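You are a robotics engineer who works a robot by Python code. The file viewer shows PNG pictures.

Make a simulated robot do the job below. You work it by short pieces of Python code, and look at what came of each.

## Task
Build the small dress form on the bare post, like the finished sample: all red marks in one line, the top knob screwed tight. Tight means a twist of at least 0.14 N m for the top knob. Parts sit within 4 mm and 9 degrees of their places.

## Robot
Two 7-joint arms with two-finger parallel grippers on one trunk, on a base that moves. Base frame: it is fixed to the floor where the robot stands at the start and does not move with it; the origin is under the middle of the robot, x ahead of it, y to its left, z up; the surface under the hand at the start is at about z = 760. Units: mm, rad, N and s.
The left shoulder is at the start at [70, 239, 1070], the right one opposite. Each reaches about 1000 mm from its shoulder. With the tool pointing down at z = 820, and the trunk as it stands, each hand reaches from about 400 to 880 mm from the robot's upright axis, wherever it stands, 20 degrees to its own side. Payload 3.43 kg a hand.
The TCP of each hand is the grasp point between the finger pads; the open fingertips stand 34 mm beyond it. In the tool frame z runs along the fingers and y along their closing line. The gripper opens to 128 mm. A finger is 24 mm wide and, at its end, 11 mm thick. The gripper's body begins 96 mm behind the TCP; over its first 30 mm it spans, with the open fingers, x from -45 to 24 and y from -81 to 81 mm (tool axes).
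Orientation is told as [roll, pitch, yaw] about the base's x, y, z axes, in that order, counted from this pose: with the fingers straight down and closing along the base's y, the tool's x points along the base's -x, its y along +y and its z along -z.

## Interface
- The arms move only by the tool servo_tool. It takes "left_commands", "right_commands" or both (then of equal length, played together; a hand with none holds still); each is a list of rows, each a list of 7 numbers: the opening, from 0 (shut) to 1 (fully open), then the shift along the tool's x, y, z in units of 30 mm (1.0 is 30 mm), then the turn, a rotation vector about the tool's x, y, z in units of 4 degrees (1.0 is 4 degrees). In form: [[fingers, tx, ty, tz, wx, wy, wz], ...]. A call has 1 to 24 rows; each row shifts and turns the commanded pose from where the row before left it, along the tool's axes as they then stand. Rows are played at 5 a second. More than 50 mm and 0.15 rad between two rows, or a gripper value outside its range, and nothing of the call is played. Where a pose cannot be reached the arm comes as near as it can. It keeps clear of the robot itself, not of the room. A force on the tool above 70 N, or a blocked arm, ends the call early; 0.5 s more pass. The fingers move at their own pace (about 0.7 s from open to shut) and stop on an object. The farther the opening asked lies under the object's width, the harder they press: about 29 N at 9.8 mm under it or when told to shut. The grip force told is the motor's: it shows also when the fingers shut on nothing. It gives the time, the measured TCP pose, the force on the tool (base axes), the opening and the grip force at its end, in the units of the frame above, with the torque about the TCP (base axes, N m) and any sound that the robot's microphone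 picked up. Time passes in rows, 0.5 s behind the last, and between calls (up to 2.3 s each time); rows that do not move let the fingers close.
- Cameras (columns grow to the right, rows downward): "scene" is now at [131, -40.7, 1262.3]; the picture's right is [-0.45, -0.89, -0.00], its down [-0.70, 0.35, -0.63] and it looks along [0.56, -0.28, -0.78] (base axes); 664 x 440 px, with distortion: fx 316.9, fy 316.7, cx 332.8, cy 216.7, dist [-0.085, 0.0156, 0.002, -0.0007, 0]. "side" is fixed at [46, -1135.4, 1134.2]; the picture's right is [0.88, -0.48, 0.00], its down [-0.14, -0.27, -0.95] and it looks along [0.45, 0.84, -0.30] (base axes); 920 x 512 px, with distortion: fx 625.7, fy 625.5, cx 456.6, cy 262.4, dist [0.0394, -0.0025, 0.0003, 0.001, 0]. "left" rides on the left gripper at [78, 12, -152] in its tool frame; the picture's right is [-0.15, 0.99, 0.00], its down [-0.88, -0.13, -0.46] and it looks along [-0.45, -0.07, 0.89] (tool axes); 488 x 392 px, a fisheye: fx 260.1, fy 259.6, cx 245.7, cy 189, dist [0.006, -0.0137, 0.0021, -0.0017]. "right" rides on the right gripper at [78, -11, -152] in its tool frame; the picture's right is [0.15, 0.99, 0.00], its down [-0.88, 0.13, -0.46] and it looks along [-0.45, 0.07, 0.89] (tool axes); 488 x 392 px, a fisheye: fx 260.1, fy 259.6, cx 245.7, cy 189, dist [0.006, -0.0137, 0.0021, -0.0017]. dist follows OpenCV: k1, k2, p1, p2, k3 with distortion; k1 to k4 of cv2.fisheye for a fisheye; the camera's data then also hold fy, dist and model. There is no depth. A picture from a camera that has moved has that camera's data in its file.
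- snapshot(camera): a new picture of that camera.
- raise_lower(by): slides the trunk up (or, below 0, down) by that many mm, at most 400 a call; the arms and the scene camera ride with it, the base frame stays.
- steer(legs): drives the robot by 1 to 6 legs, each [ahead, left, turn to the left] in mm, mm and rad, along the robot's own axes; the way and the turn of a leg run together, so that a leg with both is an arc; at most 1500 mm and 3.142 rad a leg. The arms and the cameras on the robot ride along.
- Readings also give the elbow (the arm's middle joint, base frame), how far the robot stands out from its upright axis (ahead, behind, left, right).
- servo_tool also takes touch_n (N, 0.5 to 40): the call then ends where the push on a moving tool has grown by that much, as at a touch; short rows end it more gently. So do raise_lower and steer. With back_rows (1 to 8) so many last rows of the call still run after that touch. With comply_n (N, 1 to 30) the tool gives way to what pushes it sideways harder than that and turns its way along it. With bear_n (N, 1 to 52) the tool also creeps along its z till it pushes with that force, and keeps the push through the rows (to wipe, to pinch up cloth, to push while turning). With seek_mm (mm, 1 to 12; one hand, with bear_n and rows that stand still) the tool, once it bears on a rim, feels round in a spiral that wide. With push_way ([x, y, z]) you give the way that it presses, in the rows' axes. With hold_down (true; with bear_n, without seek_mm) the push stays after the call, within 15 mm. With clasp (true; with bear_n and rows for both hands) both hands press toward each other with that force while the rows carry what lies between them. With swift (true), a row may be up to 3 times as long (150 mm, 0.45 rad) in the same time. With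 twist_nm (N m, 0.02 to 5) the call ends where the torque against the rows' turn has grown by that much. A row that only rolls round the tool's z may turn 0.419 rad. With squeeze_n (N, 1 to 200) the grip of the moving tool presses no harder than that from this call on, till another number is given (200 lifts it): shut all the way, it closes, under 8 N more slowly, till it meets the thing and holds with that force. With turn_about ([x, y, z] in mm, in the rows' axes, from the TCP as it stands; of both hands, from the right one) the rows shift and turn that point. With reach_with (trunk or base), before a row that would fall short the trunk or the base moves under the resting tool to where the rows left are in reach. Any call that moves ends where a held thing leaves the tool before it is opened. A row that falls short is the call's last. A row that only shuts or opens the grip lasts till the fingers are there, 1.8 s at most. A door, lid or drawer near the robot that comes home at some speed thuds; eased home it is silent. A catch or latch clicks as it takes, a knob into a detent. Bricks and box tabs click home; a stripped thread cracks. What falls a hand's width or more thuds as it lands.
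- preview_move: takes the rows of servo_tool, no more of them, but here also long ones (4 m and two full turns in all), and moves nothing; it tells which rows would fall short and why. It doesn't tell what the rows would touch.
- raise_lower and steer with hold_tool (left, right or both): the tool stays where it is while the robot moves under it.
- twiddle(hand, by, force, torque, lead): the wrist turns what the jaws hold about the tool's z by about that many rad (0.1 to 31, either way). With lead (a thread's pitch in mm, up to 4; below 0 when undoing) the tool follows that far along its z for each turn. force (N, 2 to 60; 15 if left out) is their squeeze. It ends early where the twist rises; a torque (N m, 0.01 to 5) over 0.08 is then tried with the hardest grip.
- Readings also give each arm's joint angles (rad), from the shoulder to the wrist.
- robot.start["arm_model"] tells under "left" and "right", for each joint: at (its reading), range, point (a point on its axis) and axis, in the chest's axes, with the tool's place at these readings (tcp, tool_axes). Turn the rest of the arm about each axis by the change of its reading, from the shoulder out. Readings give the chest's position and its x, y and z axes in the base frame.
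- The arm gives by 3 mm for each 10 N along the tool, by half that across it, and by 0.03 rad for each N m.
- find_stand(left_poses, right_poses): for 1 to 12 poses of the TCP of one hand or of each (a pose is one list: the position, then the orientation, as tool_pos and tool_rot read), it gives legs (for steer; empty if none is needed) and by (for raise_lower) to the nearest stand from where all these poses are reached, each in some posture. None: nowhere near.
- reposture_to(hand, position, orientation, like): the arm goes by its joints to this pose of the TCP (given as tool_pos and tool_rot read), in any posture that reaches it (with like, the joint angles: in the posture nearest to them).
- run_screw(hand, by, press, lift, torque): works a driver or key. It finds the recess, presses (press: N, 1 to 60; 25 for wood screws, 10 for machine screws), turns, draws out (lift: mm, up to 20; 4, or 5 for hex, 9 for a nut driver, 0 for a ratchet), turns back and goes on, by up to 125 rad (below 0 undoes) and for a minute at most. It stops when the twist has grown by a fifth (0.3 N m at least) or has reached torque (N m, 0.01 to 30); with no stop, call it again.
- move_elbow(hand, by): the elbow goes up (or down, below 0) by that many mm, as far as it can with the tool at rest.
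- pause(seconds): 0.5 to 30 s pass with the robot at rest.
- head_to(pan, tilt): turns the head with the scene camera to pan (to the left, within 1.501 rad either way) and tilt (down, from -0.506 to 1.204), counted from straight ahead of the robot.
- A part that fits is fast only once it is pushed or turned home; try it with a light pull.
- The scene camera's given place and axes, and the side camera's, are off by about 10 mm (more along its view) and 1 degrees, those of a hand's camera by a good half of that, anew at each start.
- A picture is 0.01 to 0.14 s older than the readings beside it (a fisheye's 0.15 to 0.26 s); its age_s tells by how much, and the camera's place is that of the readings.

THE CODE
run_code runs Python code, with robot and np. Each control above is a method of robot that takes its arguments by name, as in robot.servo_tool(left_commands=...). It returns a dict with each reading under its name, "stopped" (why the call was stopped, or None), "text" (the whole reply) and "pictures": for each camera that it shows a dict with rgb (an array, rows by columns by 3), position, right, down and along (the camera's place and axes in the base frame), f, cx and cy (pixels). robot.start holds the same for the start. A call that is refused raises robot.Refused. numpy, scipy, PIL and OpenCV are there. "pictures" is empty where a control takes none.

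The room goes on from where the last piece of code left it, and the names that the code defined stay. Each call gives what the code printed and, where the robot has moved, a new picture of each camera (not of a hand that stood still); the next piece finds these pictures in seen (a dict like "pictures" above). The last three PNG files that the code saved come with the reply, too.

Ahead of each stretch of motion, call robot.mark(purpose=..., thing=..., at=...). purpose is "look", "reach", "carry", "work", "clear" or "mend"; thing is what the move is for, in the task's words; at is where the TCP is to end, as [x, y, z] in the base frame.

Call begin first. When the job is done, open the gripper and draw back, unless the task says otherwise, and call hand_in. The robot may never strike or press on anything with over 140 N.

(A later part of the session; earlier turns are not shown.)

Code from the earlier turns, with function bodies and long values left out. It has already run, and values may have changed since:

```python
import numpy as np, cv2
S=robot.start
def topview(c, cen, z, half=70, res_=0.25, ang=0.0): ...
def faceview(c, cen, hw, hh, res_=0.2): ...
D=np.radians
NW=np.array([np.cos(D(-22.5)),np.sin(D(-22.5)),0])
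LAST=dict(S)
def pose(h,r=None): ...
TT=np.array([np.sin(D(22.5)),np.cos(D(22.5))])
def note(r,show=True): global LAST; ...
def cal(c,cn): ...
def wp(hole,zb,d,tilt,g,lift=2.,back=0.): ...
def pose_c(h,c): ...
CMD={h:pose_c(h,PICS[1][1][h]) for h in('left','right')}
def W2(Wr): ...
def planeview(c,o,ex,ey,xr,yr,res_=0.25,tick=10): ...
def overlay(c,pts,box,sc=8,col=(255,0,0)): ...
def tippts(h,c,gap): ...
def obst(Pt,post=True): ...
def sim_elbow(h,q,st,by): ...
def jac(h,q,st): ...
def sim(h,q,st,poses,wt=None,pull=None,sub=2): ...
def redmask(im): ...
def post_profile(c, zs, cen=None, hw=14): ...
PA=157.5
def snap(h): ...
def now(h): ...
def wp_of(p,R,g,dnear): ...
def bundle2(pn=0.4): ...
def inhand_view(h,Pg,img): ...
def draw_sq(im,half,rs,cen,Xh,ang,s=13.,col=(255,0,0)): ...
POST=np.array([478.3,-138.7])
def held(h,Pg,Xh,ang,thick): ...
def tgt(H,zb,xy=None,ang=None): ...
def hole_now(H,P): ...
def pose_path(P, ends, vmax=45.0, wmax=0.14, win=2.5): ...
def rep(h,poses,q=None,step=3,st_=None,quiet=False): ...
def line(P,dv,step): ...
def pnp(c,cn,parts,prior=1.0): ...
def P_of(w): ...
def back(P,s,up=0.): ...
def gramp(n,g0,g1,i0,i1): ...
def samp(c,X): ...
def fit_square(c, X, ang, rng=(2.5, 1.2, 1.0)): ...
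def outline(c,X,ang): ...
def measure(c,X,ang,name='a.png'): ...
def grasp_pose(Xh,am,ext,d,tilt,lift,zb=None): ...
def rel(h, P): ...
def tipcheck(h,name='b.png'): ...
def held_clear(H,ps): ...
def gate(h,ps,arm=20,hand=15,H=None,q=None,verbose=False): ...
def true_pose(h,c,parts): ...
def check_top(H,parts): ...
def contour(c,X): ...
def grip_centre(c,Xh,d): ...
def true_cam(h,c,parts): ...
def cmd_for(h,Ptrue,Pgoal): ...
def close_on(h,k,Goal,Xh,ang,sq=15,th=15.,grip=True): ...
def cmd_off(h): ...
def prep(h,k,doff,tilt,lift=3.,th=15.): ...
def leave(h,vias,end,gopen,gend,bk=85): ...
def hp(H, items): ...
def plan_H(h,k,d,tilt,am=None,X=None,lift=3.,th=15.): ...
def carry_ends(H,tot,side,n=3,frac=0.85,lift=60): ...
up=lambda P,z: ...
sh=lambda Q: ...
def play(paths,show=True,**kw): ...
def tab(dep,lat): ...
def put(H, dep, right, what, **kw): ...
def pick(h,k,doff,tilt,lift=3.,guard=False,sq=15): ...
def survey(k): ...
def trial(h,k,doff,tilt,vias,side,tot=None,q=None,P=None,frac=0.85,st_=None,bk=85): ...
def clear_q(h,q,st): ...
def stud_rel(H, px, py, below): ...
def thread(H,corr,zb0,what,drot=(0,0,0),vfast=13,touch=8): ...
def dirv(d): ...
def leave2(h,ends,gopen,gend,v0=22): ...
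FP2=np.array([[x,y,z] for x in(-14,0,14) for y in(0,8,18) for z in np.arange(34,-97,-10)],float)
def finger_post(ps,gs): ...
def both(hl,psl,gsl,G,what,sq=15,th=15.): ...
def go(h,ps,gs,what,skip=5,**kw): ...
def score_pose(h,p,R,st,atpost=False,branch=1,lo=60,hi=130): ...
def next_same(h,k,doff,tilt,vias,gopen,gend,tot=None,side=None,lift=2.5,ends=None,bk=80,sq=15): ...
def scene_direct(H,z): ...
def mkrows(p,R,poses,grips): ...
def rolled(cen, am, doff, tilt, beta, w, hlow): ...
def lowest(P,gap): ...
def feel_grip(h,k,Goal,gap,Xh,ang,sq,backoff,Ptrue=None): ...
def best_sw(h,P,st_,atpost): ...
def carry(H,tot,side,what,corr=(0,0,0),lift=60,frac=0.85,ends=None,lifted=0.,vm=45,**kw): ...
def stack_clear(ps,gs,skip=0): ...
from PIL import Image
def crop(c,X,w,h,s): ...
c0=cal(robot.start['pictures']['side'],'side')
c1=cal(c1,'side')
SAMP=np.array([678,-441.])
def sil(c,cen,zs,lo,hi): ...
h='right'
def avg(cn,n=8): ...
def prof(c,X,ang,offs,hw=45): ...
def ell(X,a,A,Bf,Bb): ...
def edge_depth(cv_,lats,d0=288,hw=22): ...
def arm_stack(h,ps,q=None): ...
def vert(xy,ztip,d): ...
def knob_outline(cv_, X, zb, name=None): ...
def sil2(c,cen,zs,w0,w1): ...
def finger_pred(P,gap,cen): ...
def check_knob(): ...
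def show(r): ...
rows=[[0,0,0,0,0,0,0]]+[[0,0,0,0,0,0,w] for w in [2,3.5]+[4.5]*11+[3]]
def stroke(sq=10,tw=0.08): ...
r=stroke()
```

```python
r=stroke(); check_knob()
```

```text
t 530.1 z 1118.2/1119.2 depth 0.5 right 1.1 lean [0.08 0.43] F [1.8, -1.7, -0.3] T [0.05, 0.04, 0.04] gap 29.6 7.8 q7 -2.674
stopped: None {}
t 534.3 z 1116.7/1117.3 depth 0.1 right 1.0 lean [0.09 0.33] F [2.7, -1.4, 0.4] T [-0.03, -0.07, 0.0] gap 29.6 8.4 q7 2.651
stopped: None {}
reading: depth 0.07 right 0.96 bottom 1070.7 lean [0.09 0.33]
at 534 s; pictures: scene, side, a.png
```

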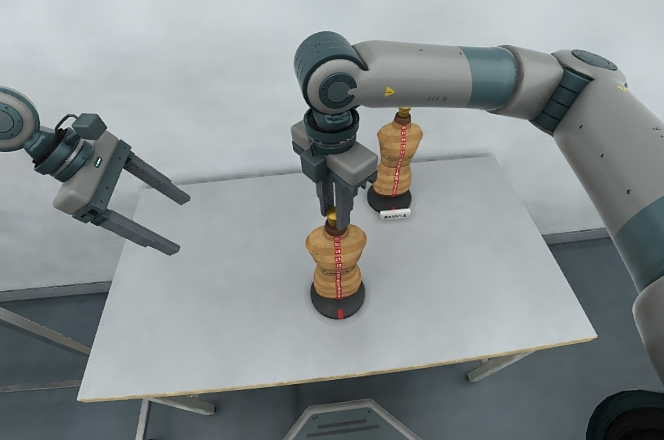

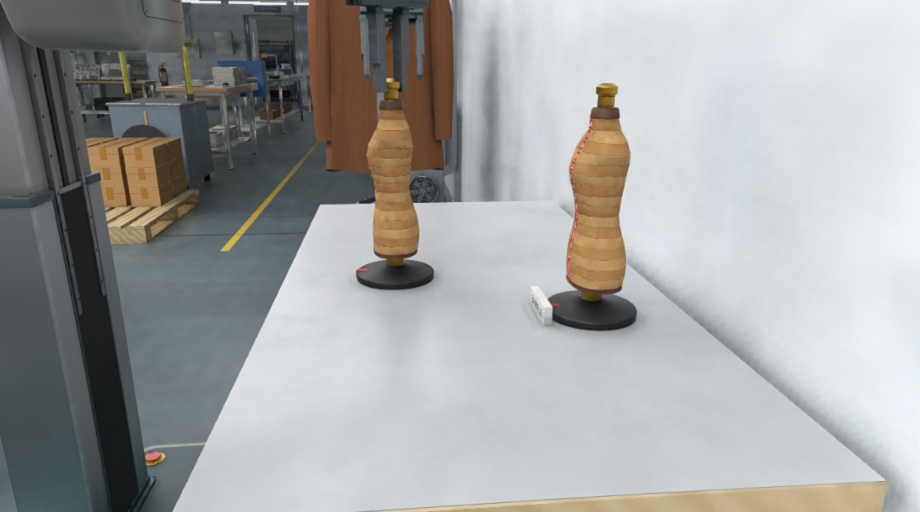

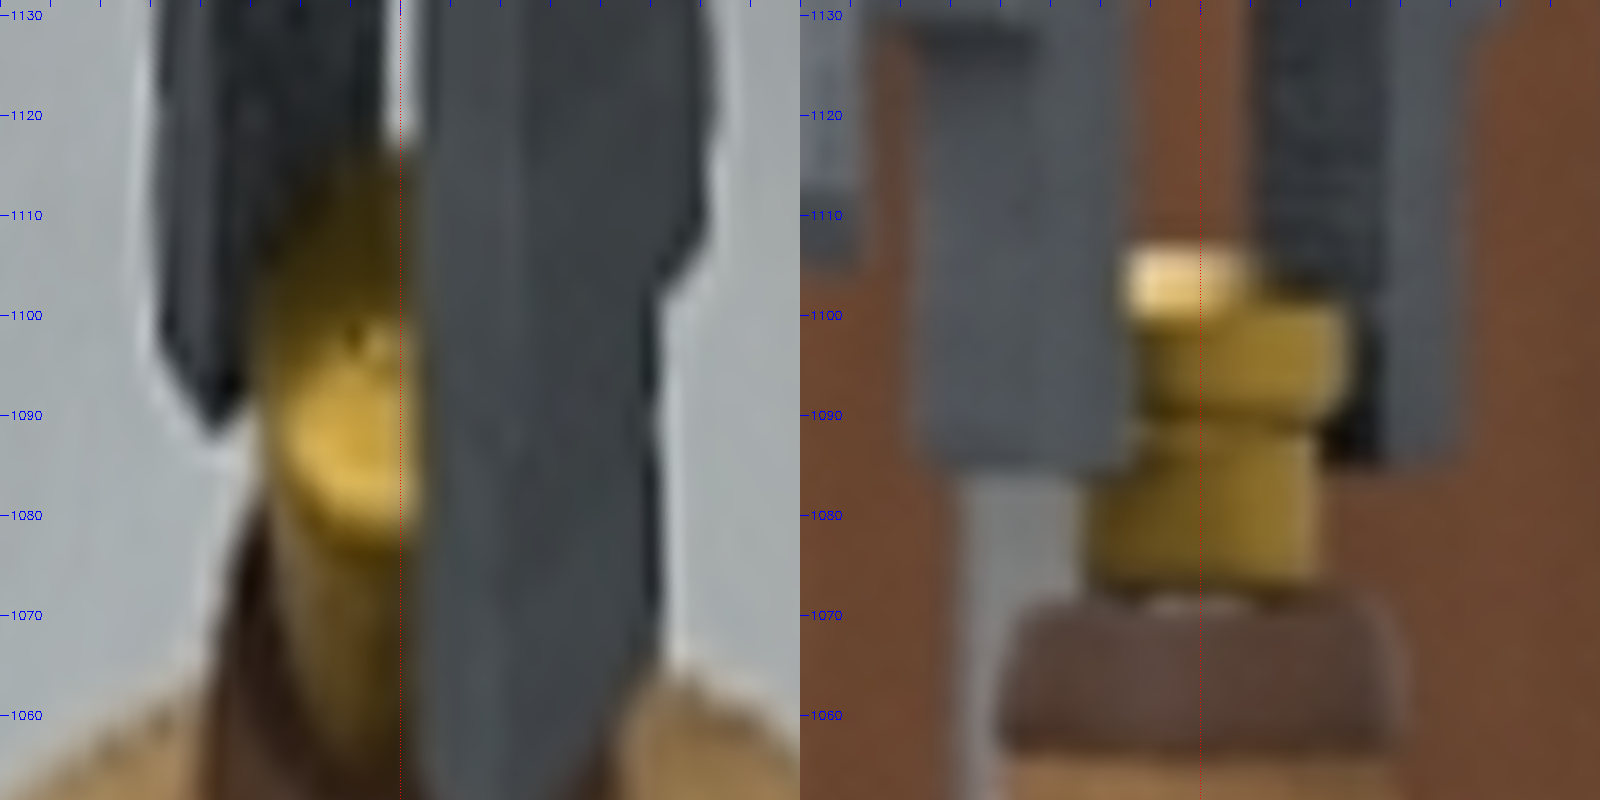

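```python
def stroke(sq=10,tw=0.08,ease=True):
    q7=LAST['right_joint angles'][6]; a=q7+2.68; prof_=np.array([0.45,0.8]+[1]*12+[0.8,0.45]); w=prof_/prof_.sum()
    F=np.array([*LAST['right_ft_force'][:2],0.]); s=now(h)[1].T@(F*0.15 if ease and np.linalg.norm(F)>1.8 else F*0)/30
    g=41/128; rows=[[g,0,0,0,0,0,0]]+[[g,0,0,0,0,0,-a*x/D(4)] for x in w]+[[0,0,0,0,0,0,0]]; rows[1][1:3]=s[:2]
    r=robot.servo_tool(right_commands=rows,squeeze_n=sq); show(r)
    if r['stopped'] or 'short' in r['text'] or not 27<r['right_finger_gap']<32 or np.linalg.norm(r['right_ft_force'][:2])>6: return None
    a=2.65-r['right_joint angles'][6]; prof_=np.array([0.45,0.8]+[1]*18+[0.8,0.45]); w=prof_/prof_.sum()
    r=robot.servo_tool(right_commands=[[0,0,0,1.0*a*x/(2*np.pi)/30,0,0,a*x/D(4)] for x in w],twist_nm=tw); show(r); return r
r=stroke(); check_knob()
```

```text
t 539.5 z 1115.6/1117.3 depth -0.3 right -0.5 lean [0.27 0.29] F [0.0, -1.5, -0.2] T [0.05, 0.04, -0.04] gap 29.6 7.8 q7 -2.69
stopped: None {}
t 543.4 z 1116.8/1116.8 depth 0.8 right 0.5 lean [-0.03  0.29] F [-0.9, -1.1, 0.6] T [0.07, -0.11, -0.15] gap 29.7 8.6 q7 1.203
stopped: stopped in row 18 (right hand): the torque grew by the amount asked; the commanded pose is now the measured one {'stopped in row 18 (right hand)': 'the torque grew by the amount asked; the commanded pose is now the measured one'}
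reading: depth 0.80 right 0.51 bottom 1070.8 lean [-0.03  0.29]
at 543 s; pictures: scene, right, side, a.png
```

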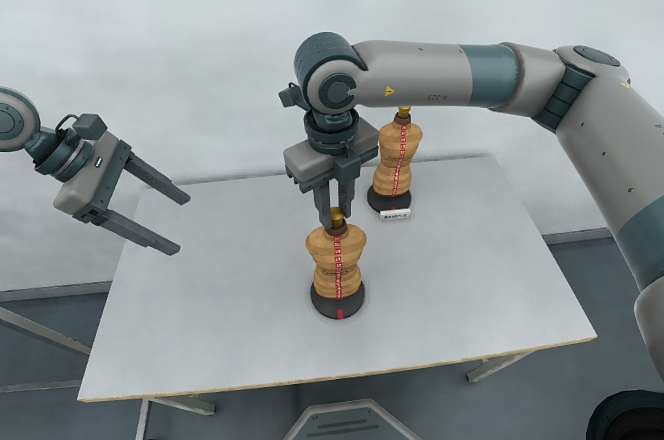

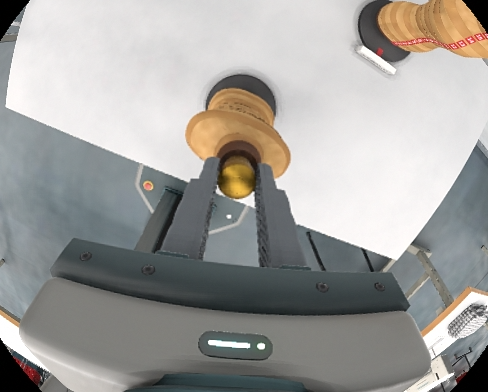

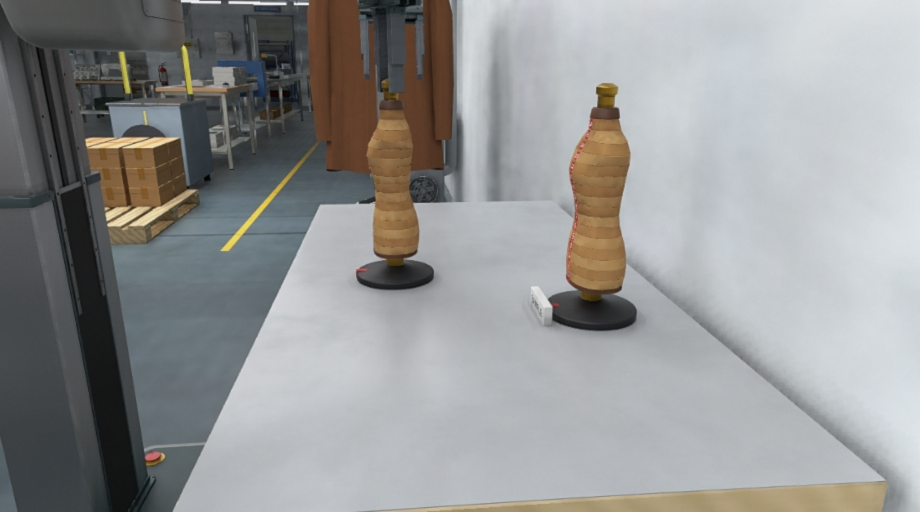

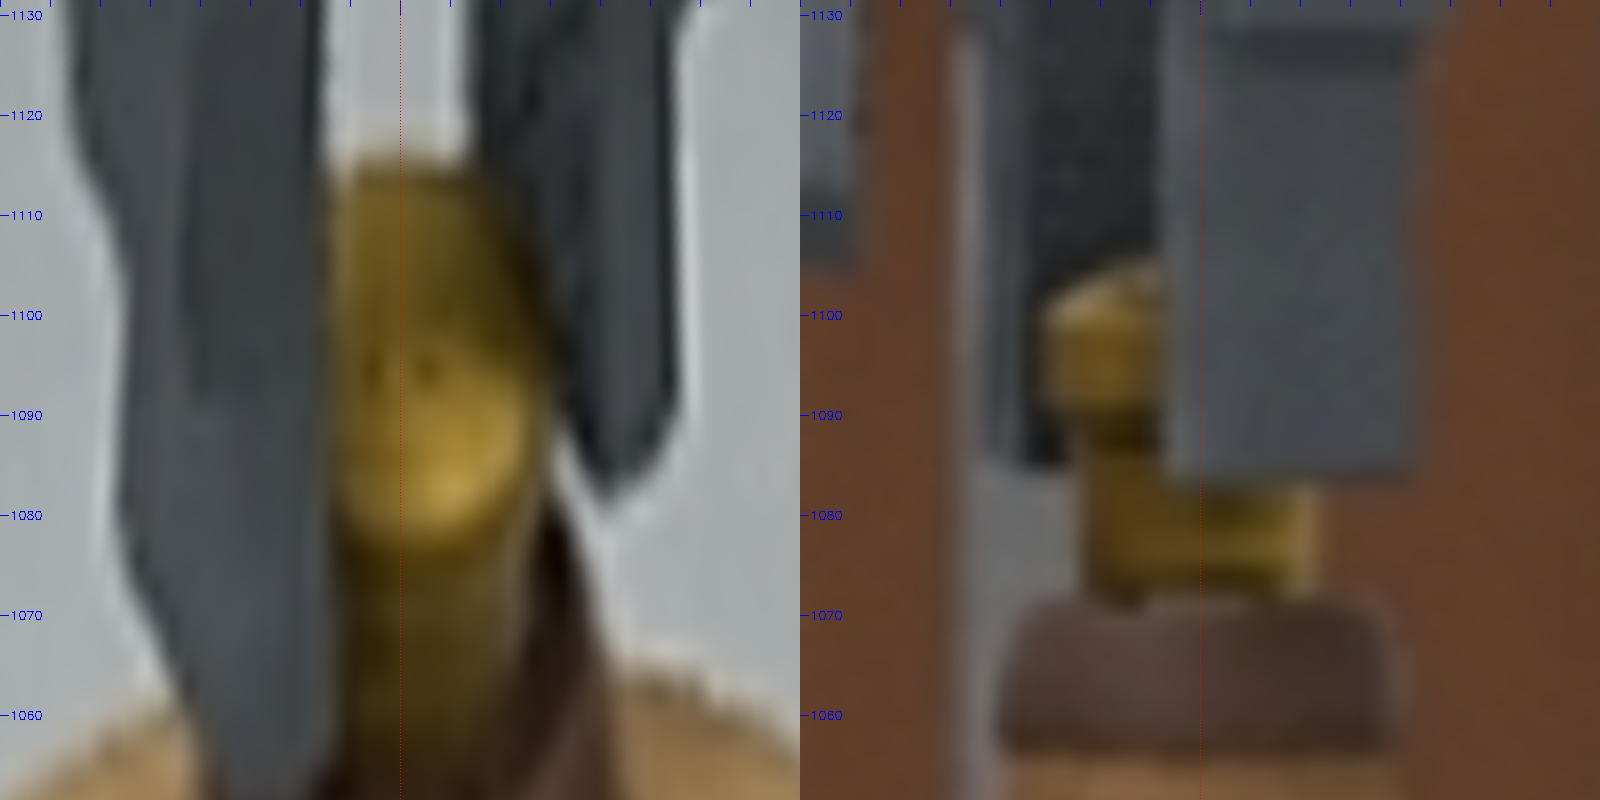

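```python
def torque(n=6):
    T=[];F=[]
    for _ in range(n):
        r=robot.pause(seconds=0.5); T.append(r['right_ft_torque']); F.append(r['right_ft_force'])
    note(r,False); T=np.array(T); print('Tz',T[:,2],'mean',T.mean(0).round(3),'F',np.mean(F,0).round(1),'q7',r['right_joint angles'][6],'grip',r['right_gripper_force']); return T[:,2].mean()
torque(4)
```

```text
Tz [-0.17 -0.15 -0.19 -0.14] mean [ 0.     0.    -0.162] F [-0.6 -0.4  0.6] q7 1.176 grip 8.1
at 545 s; pictures: scene, side
```

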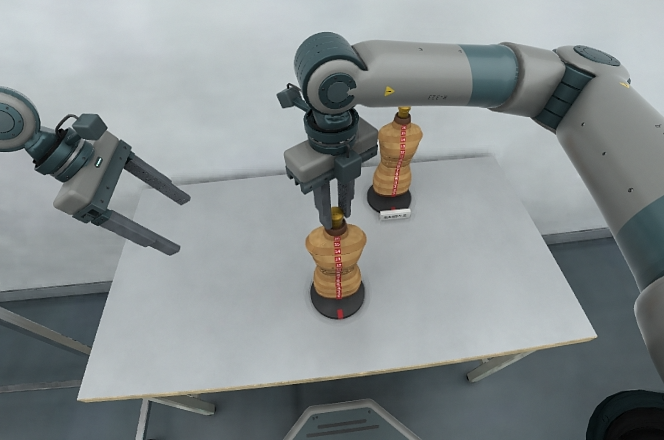

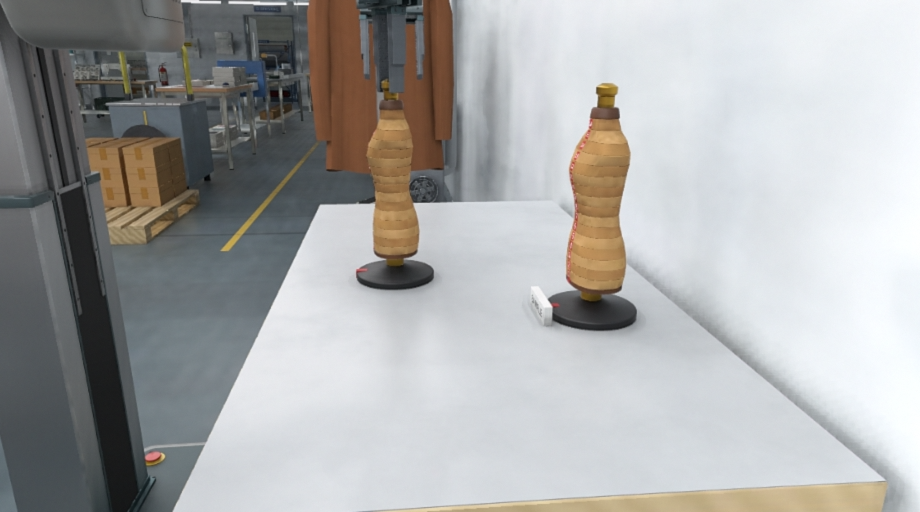

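```python
robot.mark(purpose='work',thing='top knob',at=now(h)[0].round().tolist())
r=robot.servo_tool(right_commands=[[0,0,0,0,0,0,0.015/D(4)]]*4,squeeze_n=16); show(r); tz=torque(3)
```

```text
t 546.6 z 1116.4/1117.8 depth 1.7 right 0.7 lean [0.33 0.18] F [-0.1, 0.2, -0.9] T [0.02, 0.03, 0.14] gap 29.5 14.4 q7 1.229
stopped: None {}
Tz [0.19 0.18 0.12] mean [0.017 0.01  0.163] F [-0.2 -0.6 -0.3] q7 1.23 grip 13.9
at 548 s; pictures: scene, right, side
```

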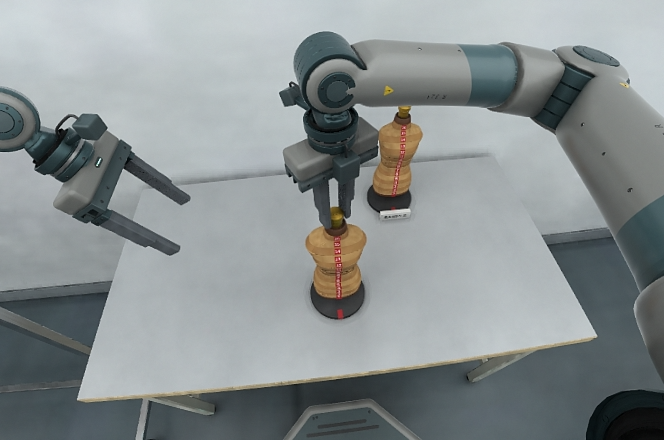

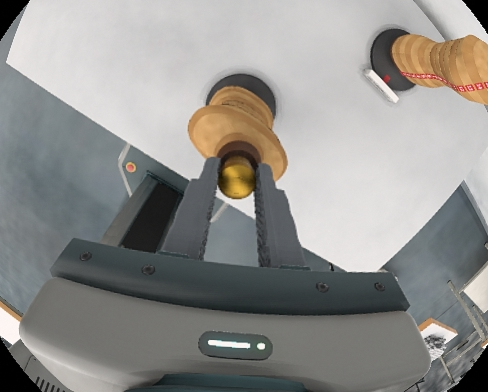

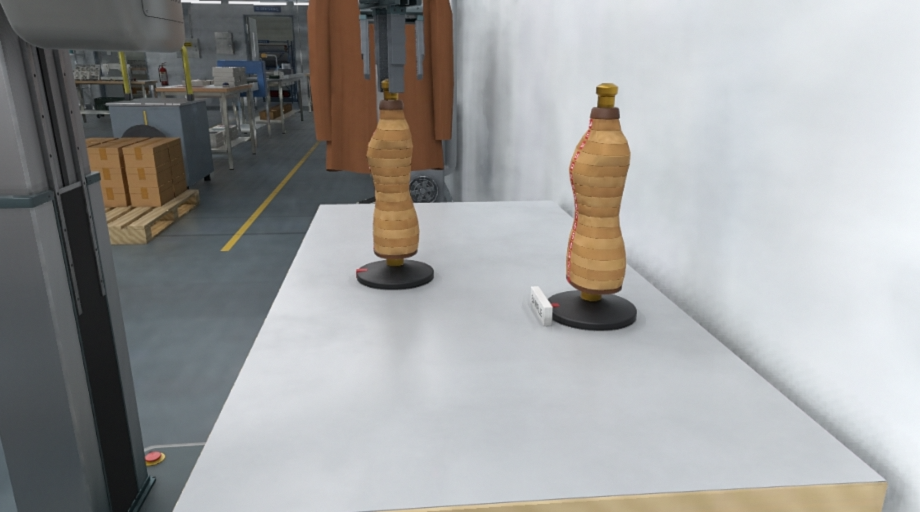

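```python
def red_mark(c,z=None):
    im=topview(c,[*POST,770.],770.,80,0.25,D(PA)).astype(float); rd=(im[...,0]-np.maximum(im[...,1],im[...,2])); n=im.shape[0]
    yy,xx=np.mgrid[:n,:n]; a=80-(yy+.5)*0.25; b=80-(xx+.5)*0.25; w=np.clip(rd-35,0,None)*((a>42)&(a<75)&(abs(b)<30))
    return round((a*w).sum()/w.sum(),2),round((b*w).sum()/w.sum(),2)
cs_=cal(snap('side'),'side'); print('side start',red_mark(c0),'before',red_mark(c1),'now',red_mark(cs_)); cS=cal(snap('scene'),'scene'); print('scene now',red_mark(cS))
a=crop(c1,[*POST,770],100,50,8); b=crop(cs_,[*POST,770],100,50,8)
Image.fromarray(np.vstack([a,b])).save('a.png')
Image.fromarray(crop(cS,[*POST,880],110,140,7)).save('b.png')
```

```text
side start (np.float64(62.43), np.float64(-12.66)) before (np.float64(63.08), np.float64(-12.44)) now (np.float64(63.63), np.float64(-12.1))
scene now (np.float64(60.94), np.float64(-0.38))
at 548 s; pictures: a.png, b.png
```

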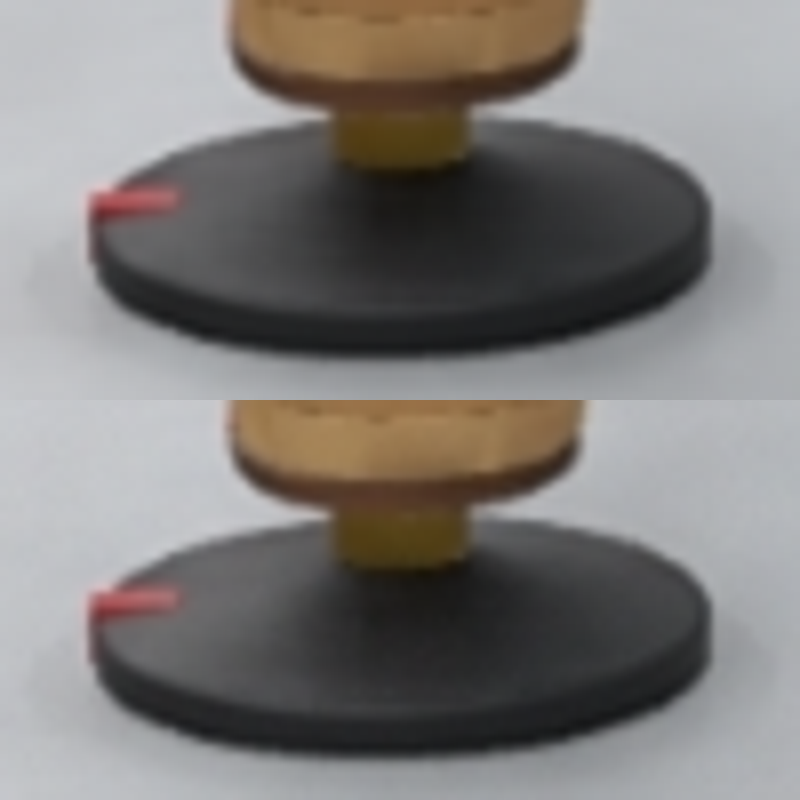

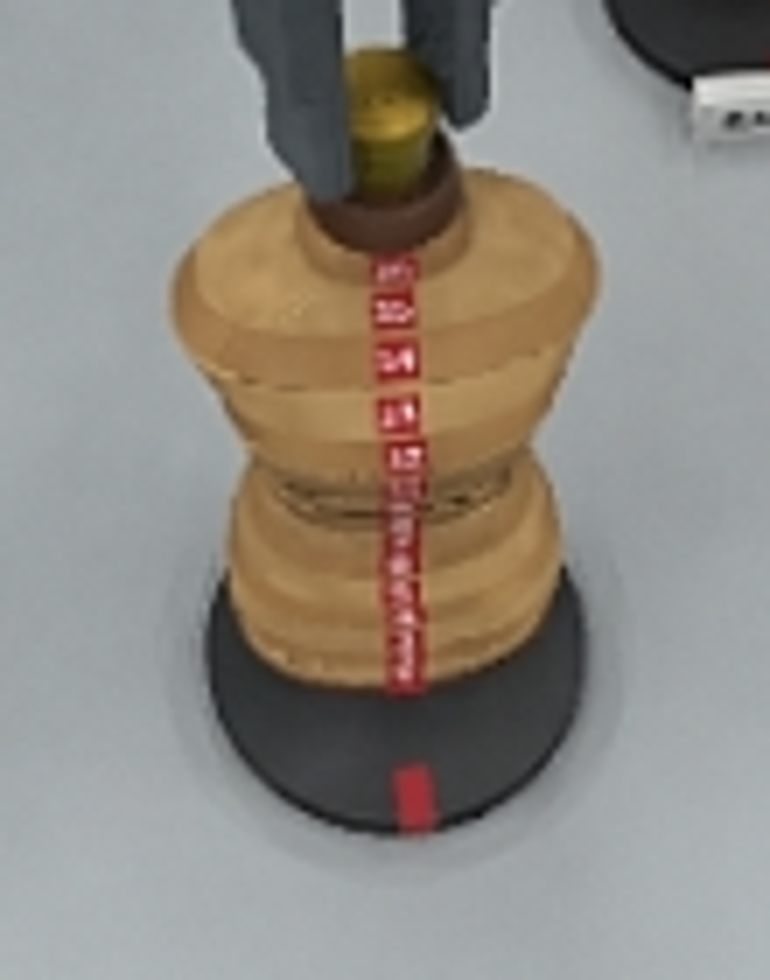

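```python
r=robot.servo_tool(right_commands=[[0,0,0,0,0,0,0.02/D(4)]]*5); show(r); tz=torque(3)
print('side',red_mark(cal(snap('side'),'side')),'scene',red_mark(cal(snap('scene'),'scene')))
```

```text
t 549.7 z 1116.6/1117.8 depth 1.6 right 0.3 lean [0.19 0.19] F [0.5, -0.4, 0.6] T [0.05, -0.03, 0.22] gap 29.4 13.8 q7 1.33
stopped: None {}
Tz [0.19 0.2  0.2 ] mean [0.01  0.007 0.197] F [-0.5  0.  -0. ] q7 1.328 grip 14.3
side (np.float64(63.49), np.float64(-12.41)) scene (np.float64(60.68), np.float64(-0.39))
at 551 s; pictures: scene, right, side
```

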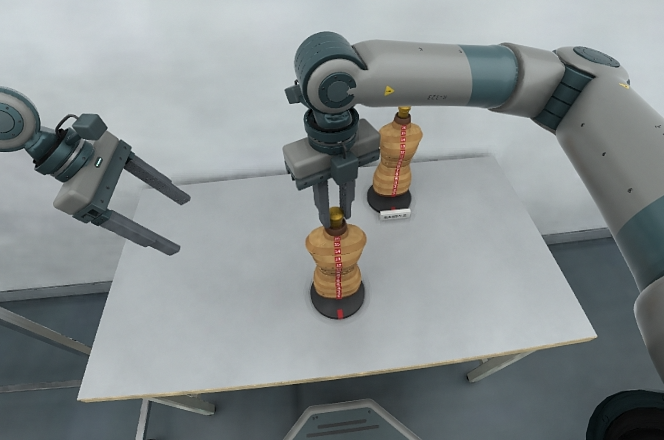

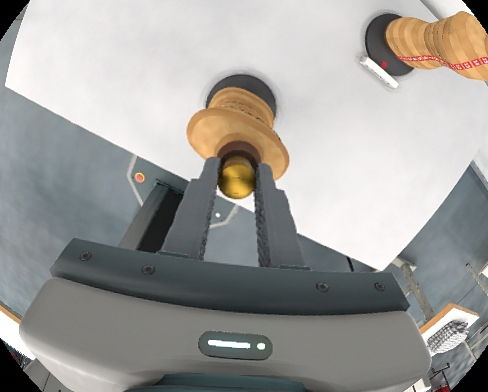

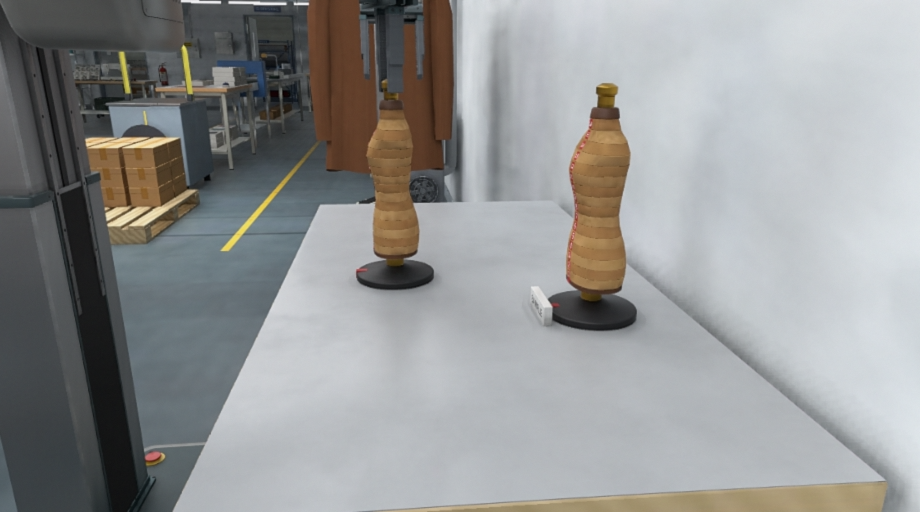

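```python
r=robot.servo_tool(right_commands=[[0,0,0,0,0,0,0.02/D(4)]]*3); show(r); tz=torque(3)
print('side',red_mark(cal(snap('side'),'side')),'scene',red_mark(cal(snap('scene'),'scene'))); print(r['text'][-200:])
Pn=now(h); CMD[h]=((Pn[0]+pose(h)[0])/2,Pn[1]); dn=np.degrees(np.arctan2(Pn[1][1,0],Pn[1][0,0])); print(dn)
ends=[up(CMD[h],48),P_of(wp(tab(500,-150),1135,dn+20,8,1))]
ps,gs=leave2(h,ends,60/128,80/128); print(stack_clear(ps,gs,4)); gate(h,ps,hand=5,verbose=True)
```

```text
t 552.1 z 1116.4/1117.8 depth -0.7 right -0.2 lean [-0.2   0.39] F [2.3, -2.0, 0.7] T [0.03, -0.02, 0.26] gap 29.4 13.4 q7 1.389
stopped: None {}
Tz [0.24 0.24 0.2 ] mean [ 0.02  -0.017  0.227] F [ 2.  -2.1  0.3] q7 1.391 grip 13.9
side (np.float64(63.25), np.float64(-12.4)) scene (np.float64(60.78), np.float64(-0.36))
stands out: [569.0, 299.0, 699.0, 421.0]
chest position: [53.3, 65.1, 1344.8]
chest axes: [[0.9226, -0.3857, -0.0042], [0.3857, 0.9226, -0.0011], [0.0043, -0.0006, 1.0]]
head pan, tilt: [-0.101, 0.92]
-4.759348765153432
(43, 4)
rows 12 clear arm/hand [157.  52.] at [0 7] held [99 99] e 0.000 margins [1.45 0.75 1.15 0.25 1.24 0.25 1.62] sw 79 | every row is in reach | OK
0 [ 479. -138. 1117.] [ 1.46  0.35 -1.42  2.06 -1.62  1.73  1.38] e0.000 sw81 [157.  72.]
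3 [ 479. -138. 1132.] [ 1.48  0.35 -1.4   2.05 -1.59  1.74  1.38] e0.000 sw81 [172.  73.]
6 [ 460. -188. 1167.] [ 1.52  0.48 -1.34  2.14 -1.53  1.76  1.24] e0.000 sw80 [211.  53.]
9 [ 419. -299. 1171.] [ 1.48  0.82 -1.27  2.26 -1.55  1.71  0.81] e0.000 sw79 [265. 106.]
11 [ 409. -329. 1172.] [ 1.47  0.91 -1.24  2.27 -1.55  1.69  0.68] e0.000 sw79 [286. 135.]
rows 12 min clear arm/hand [157.  52.] max e 0.000 limit margin [1.45 0.75 1.15 0.25 1.24 0.25 1.62] end sw 79
at 554 s; pictures: scene, right, side
```

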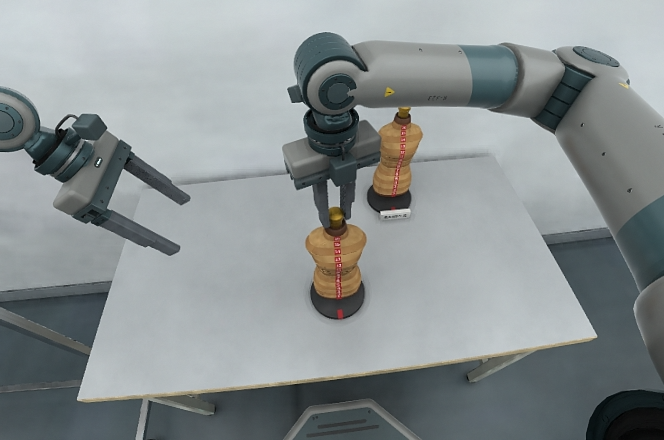

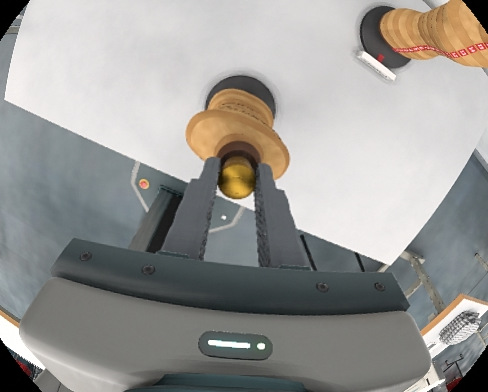

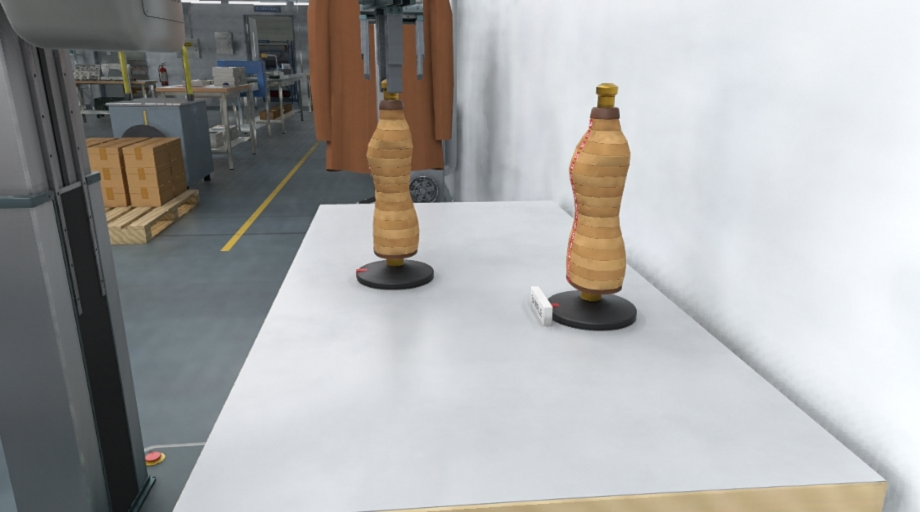

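```python
P=CMD[h]; ends=[up(P,62),(np.array([*tab(495,-140),P[0][2]+66]),P[1])]
ps,gs=leave2(h,ends,64/128,84/128)
dmin=99
for (p,R),g in zip(ps[2:],gs[2:]):
    F=p+np.vstack([FP2+[0,g*64,0],FP2*[1,-1,1]-[0,g*64,0]])@R.T
    dmin=min(dmin,np.hypot(np.maximum(np.linalg.norm(F[:,:2]-POST,axis=1)-15,0),np.maximum(F[:,2]-1106,0)).min())
print('finger to knob',round(dmin,1))
if dmin>10 and gate(h,ps,hand=10):
    robot.mark(purpose='clear',thing='top knob',at=ps[-1][0].round().tolist())
    r=play({h:(ps,gs)})
cs_=cal(snap('side'),'side'); cS=cal(snap('scene'),'scene')
im=faceview(cs_,(*POST,935),75,180,0.3); im2=faceview(cs_,(*SAMP,935),75,180,0.3)
for z in list(np.arange(816.6,1072,15))+[1104.6]:
    y=int(round((1115-z)/0.3)); im[y,::6]=(0,0,255); im2[y,::6]=(0,0,255)
Image.fromarray(np.hstack([im,im2])).save('a.png')
Image.fromarray(cS['rgb'][85:330,290:445]).resize((775,1225),Image.BICUBIC).save('b.png')
```

```text
finger to knob 16.5
rows 12 clear arm/hand [157.  60.] at [0 7] held [99 99] e 0.000 margins [1.42 0.75 1.15 0.3  1.24 0.2  1.62] sw 79 | every row is in reach | OK
r t 557.4 [ 402.7 -320.9 1182.4] err [-1.1 -2.1 -0.7] [ 0.3  0.2 -0.5] F [-0.1, -1.0, 0.1] gap 84.5 sw 82
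at 557 s; pictures: scene, right, side, a.png, b.png
```

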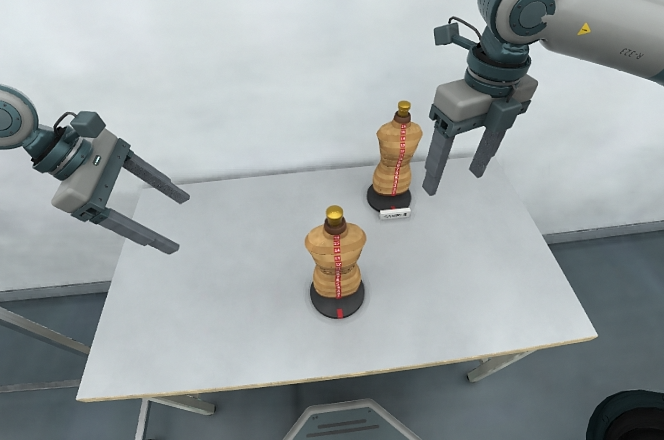

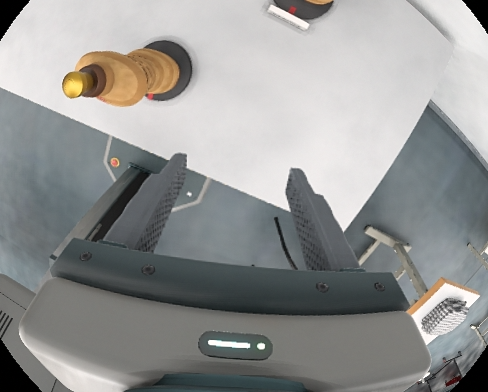

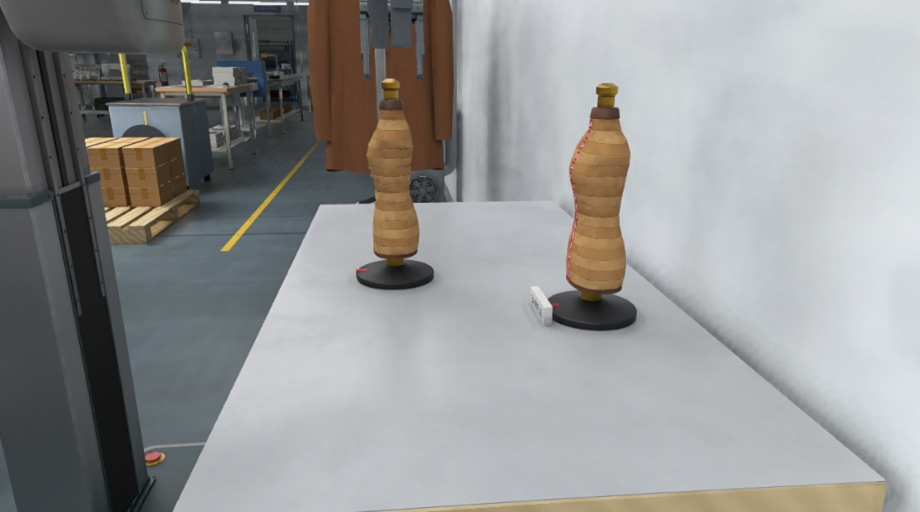

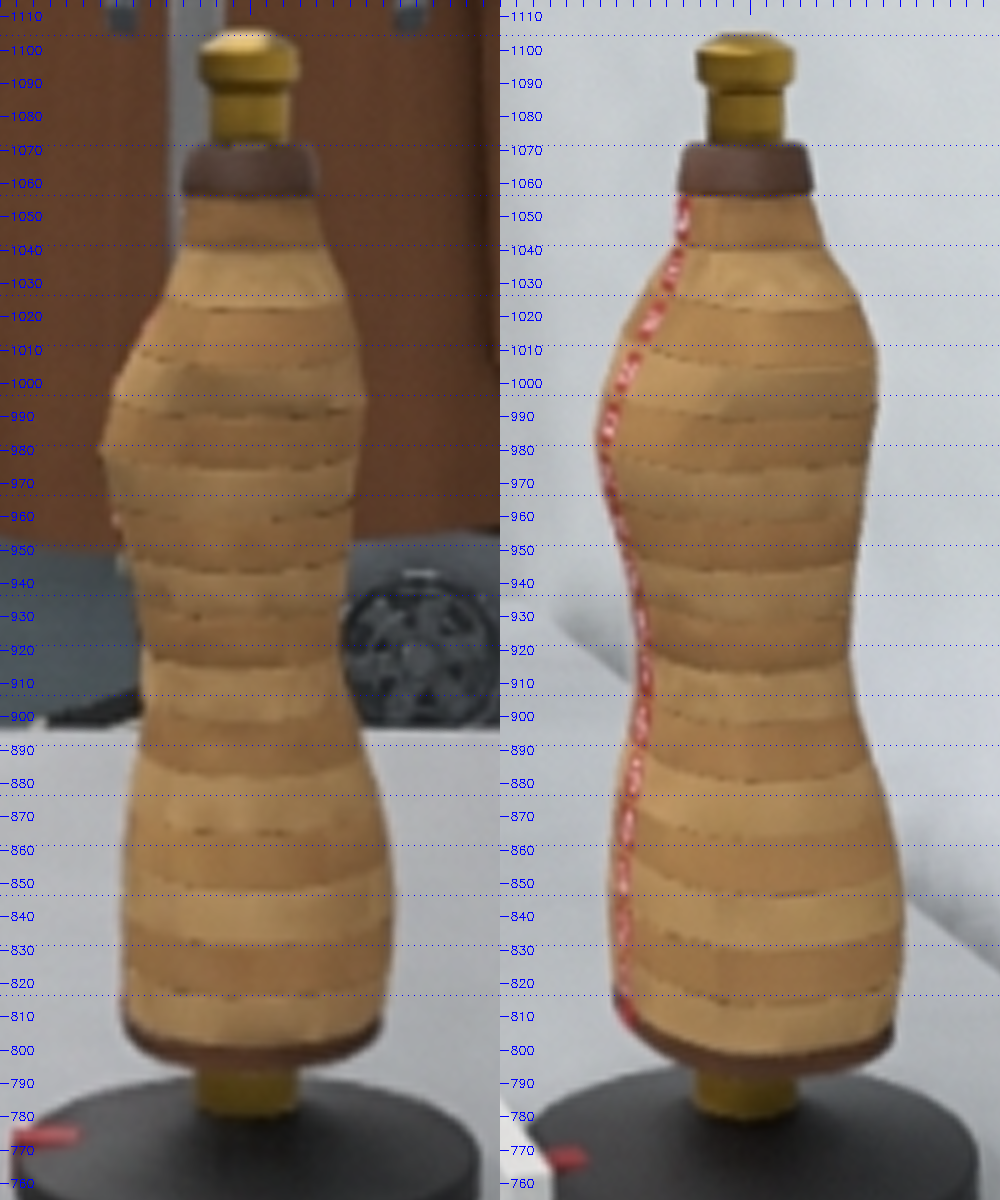

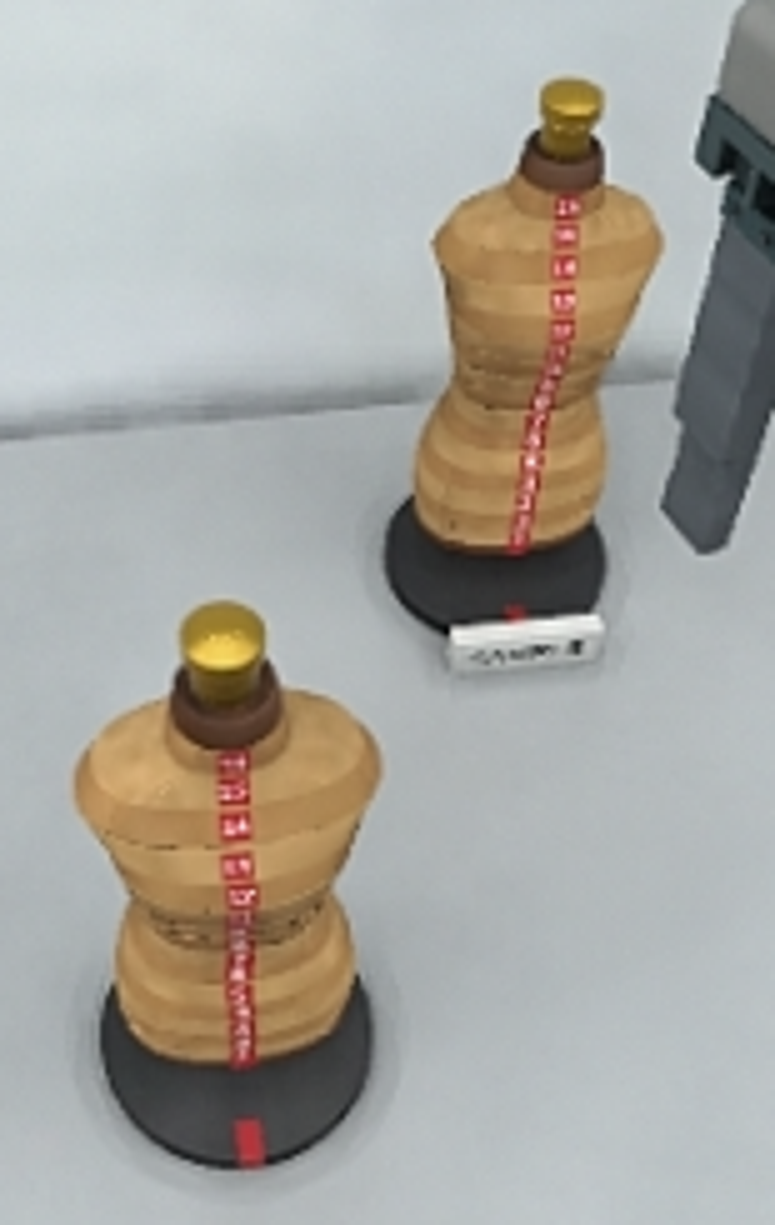

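Request:
hand_in()

```text
Handed in.
```

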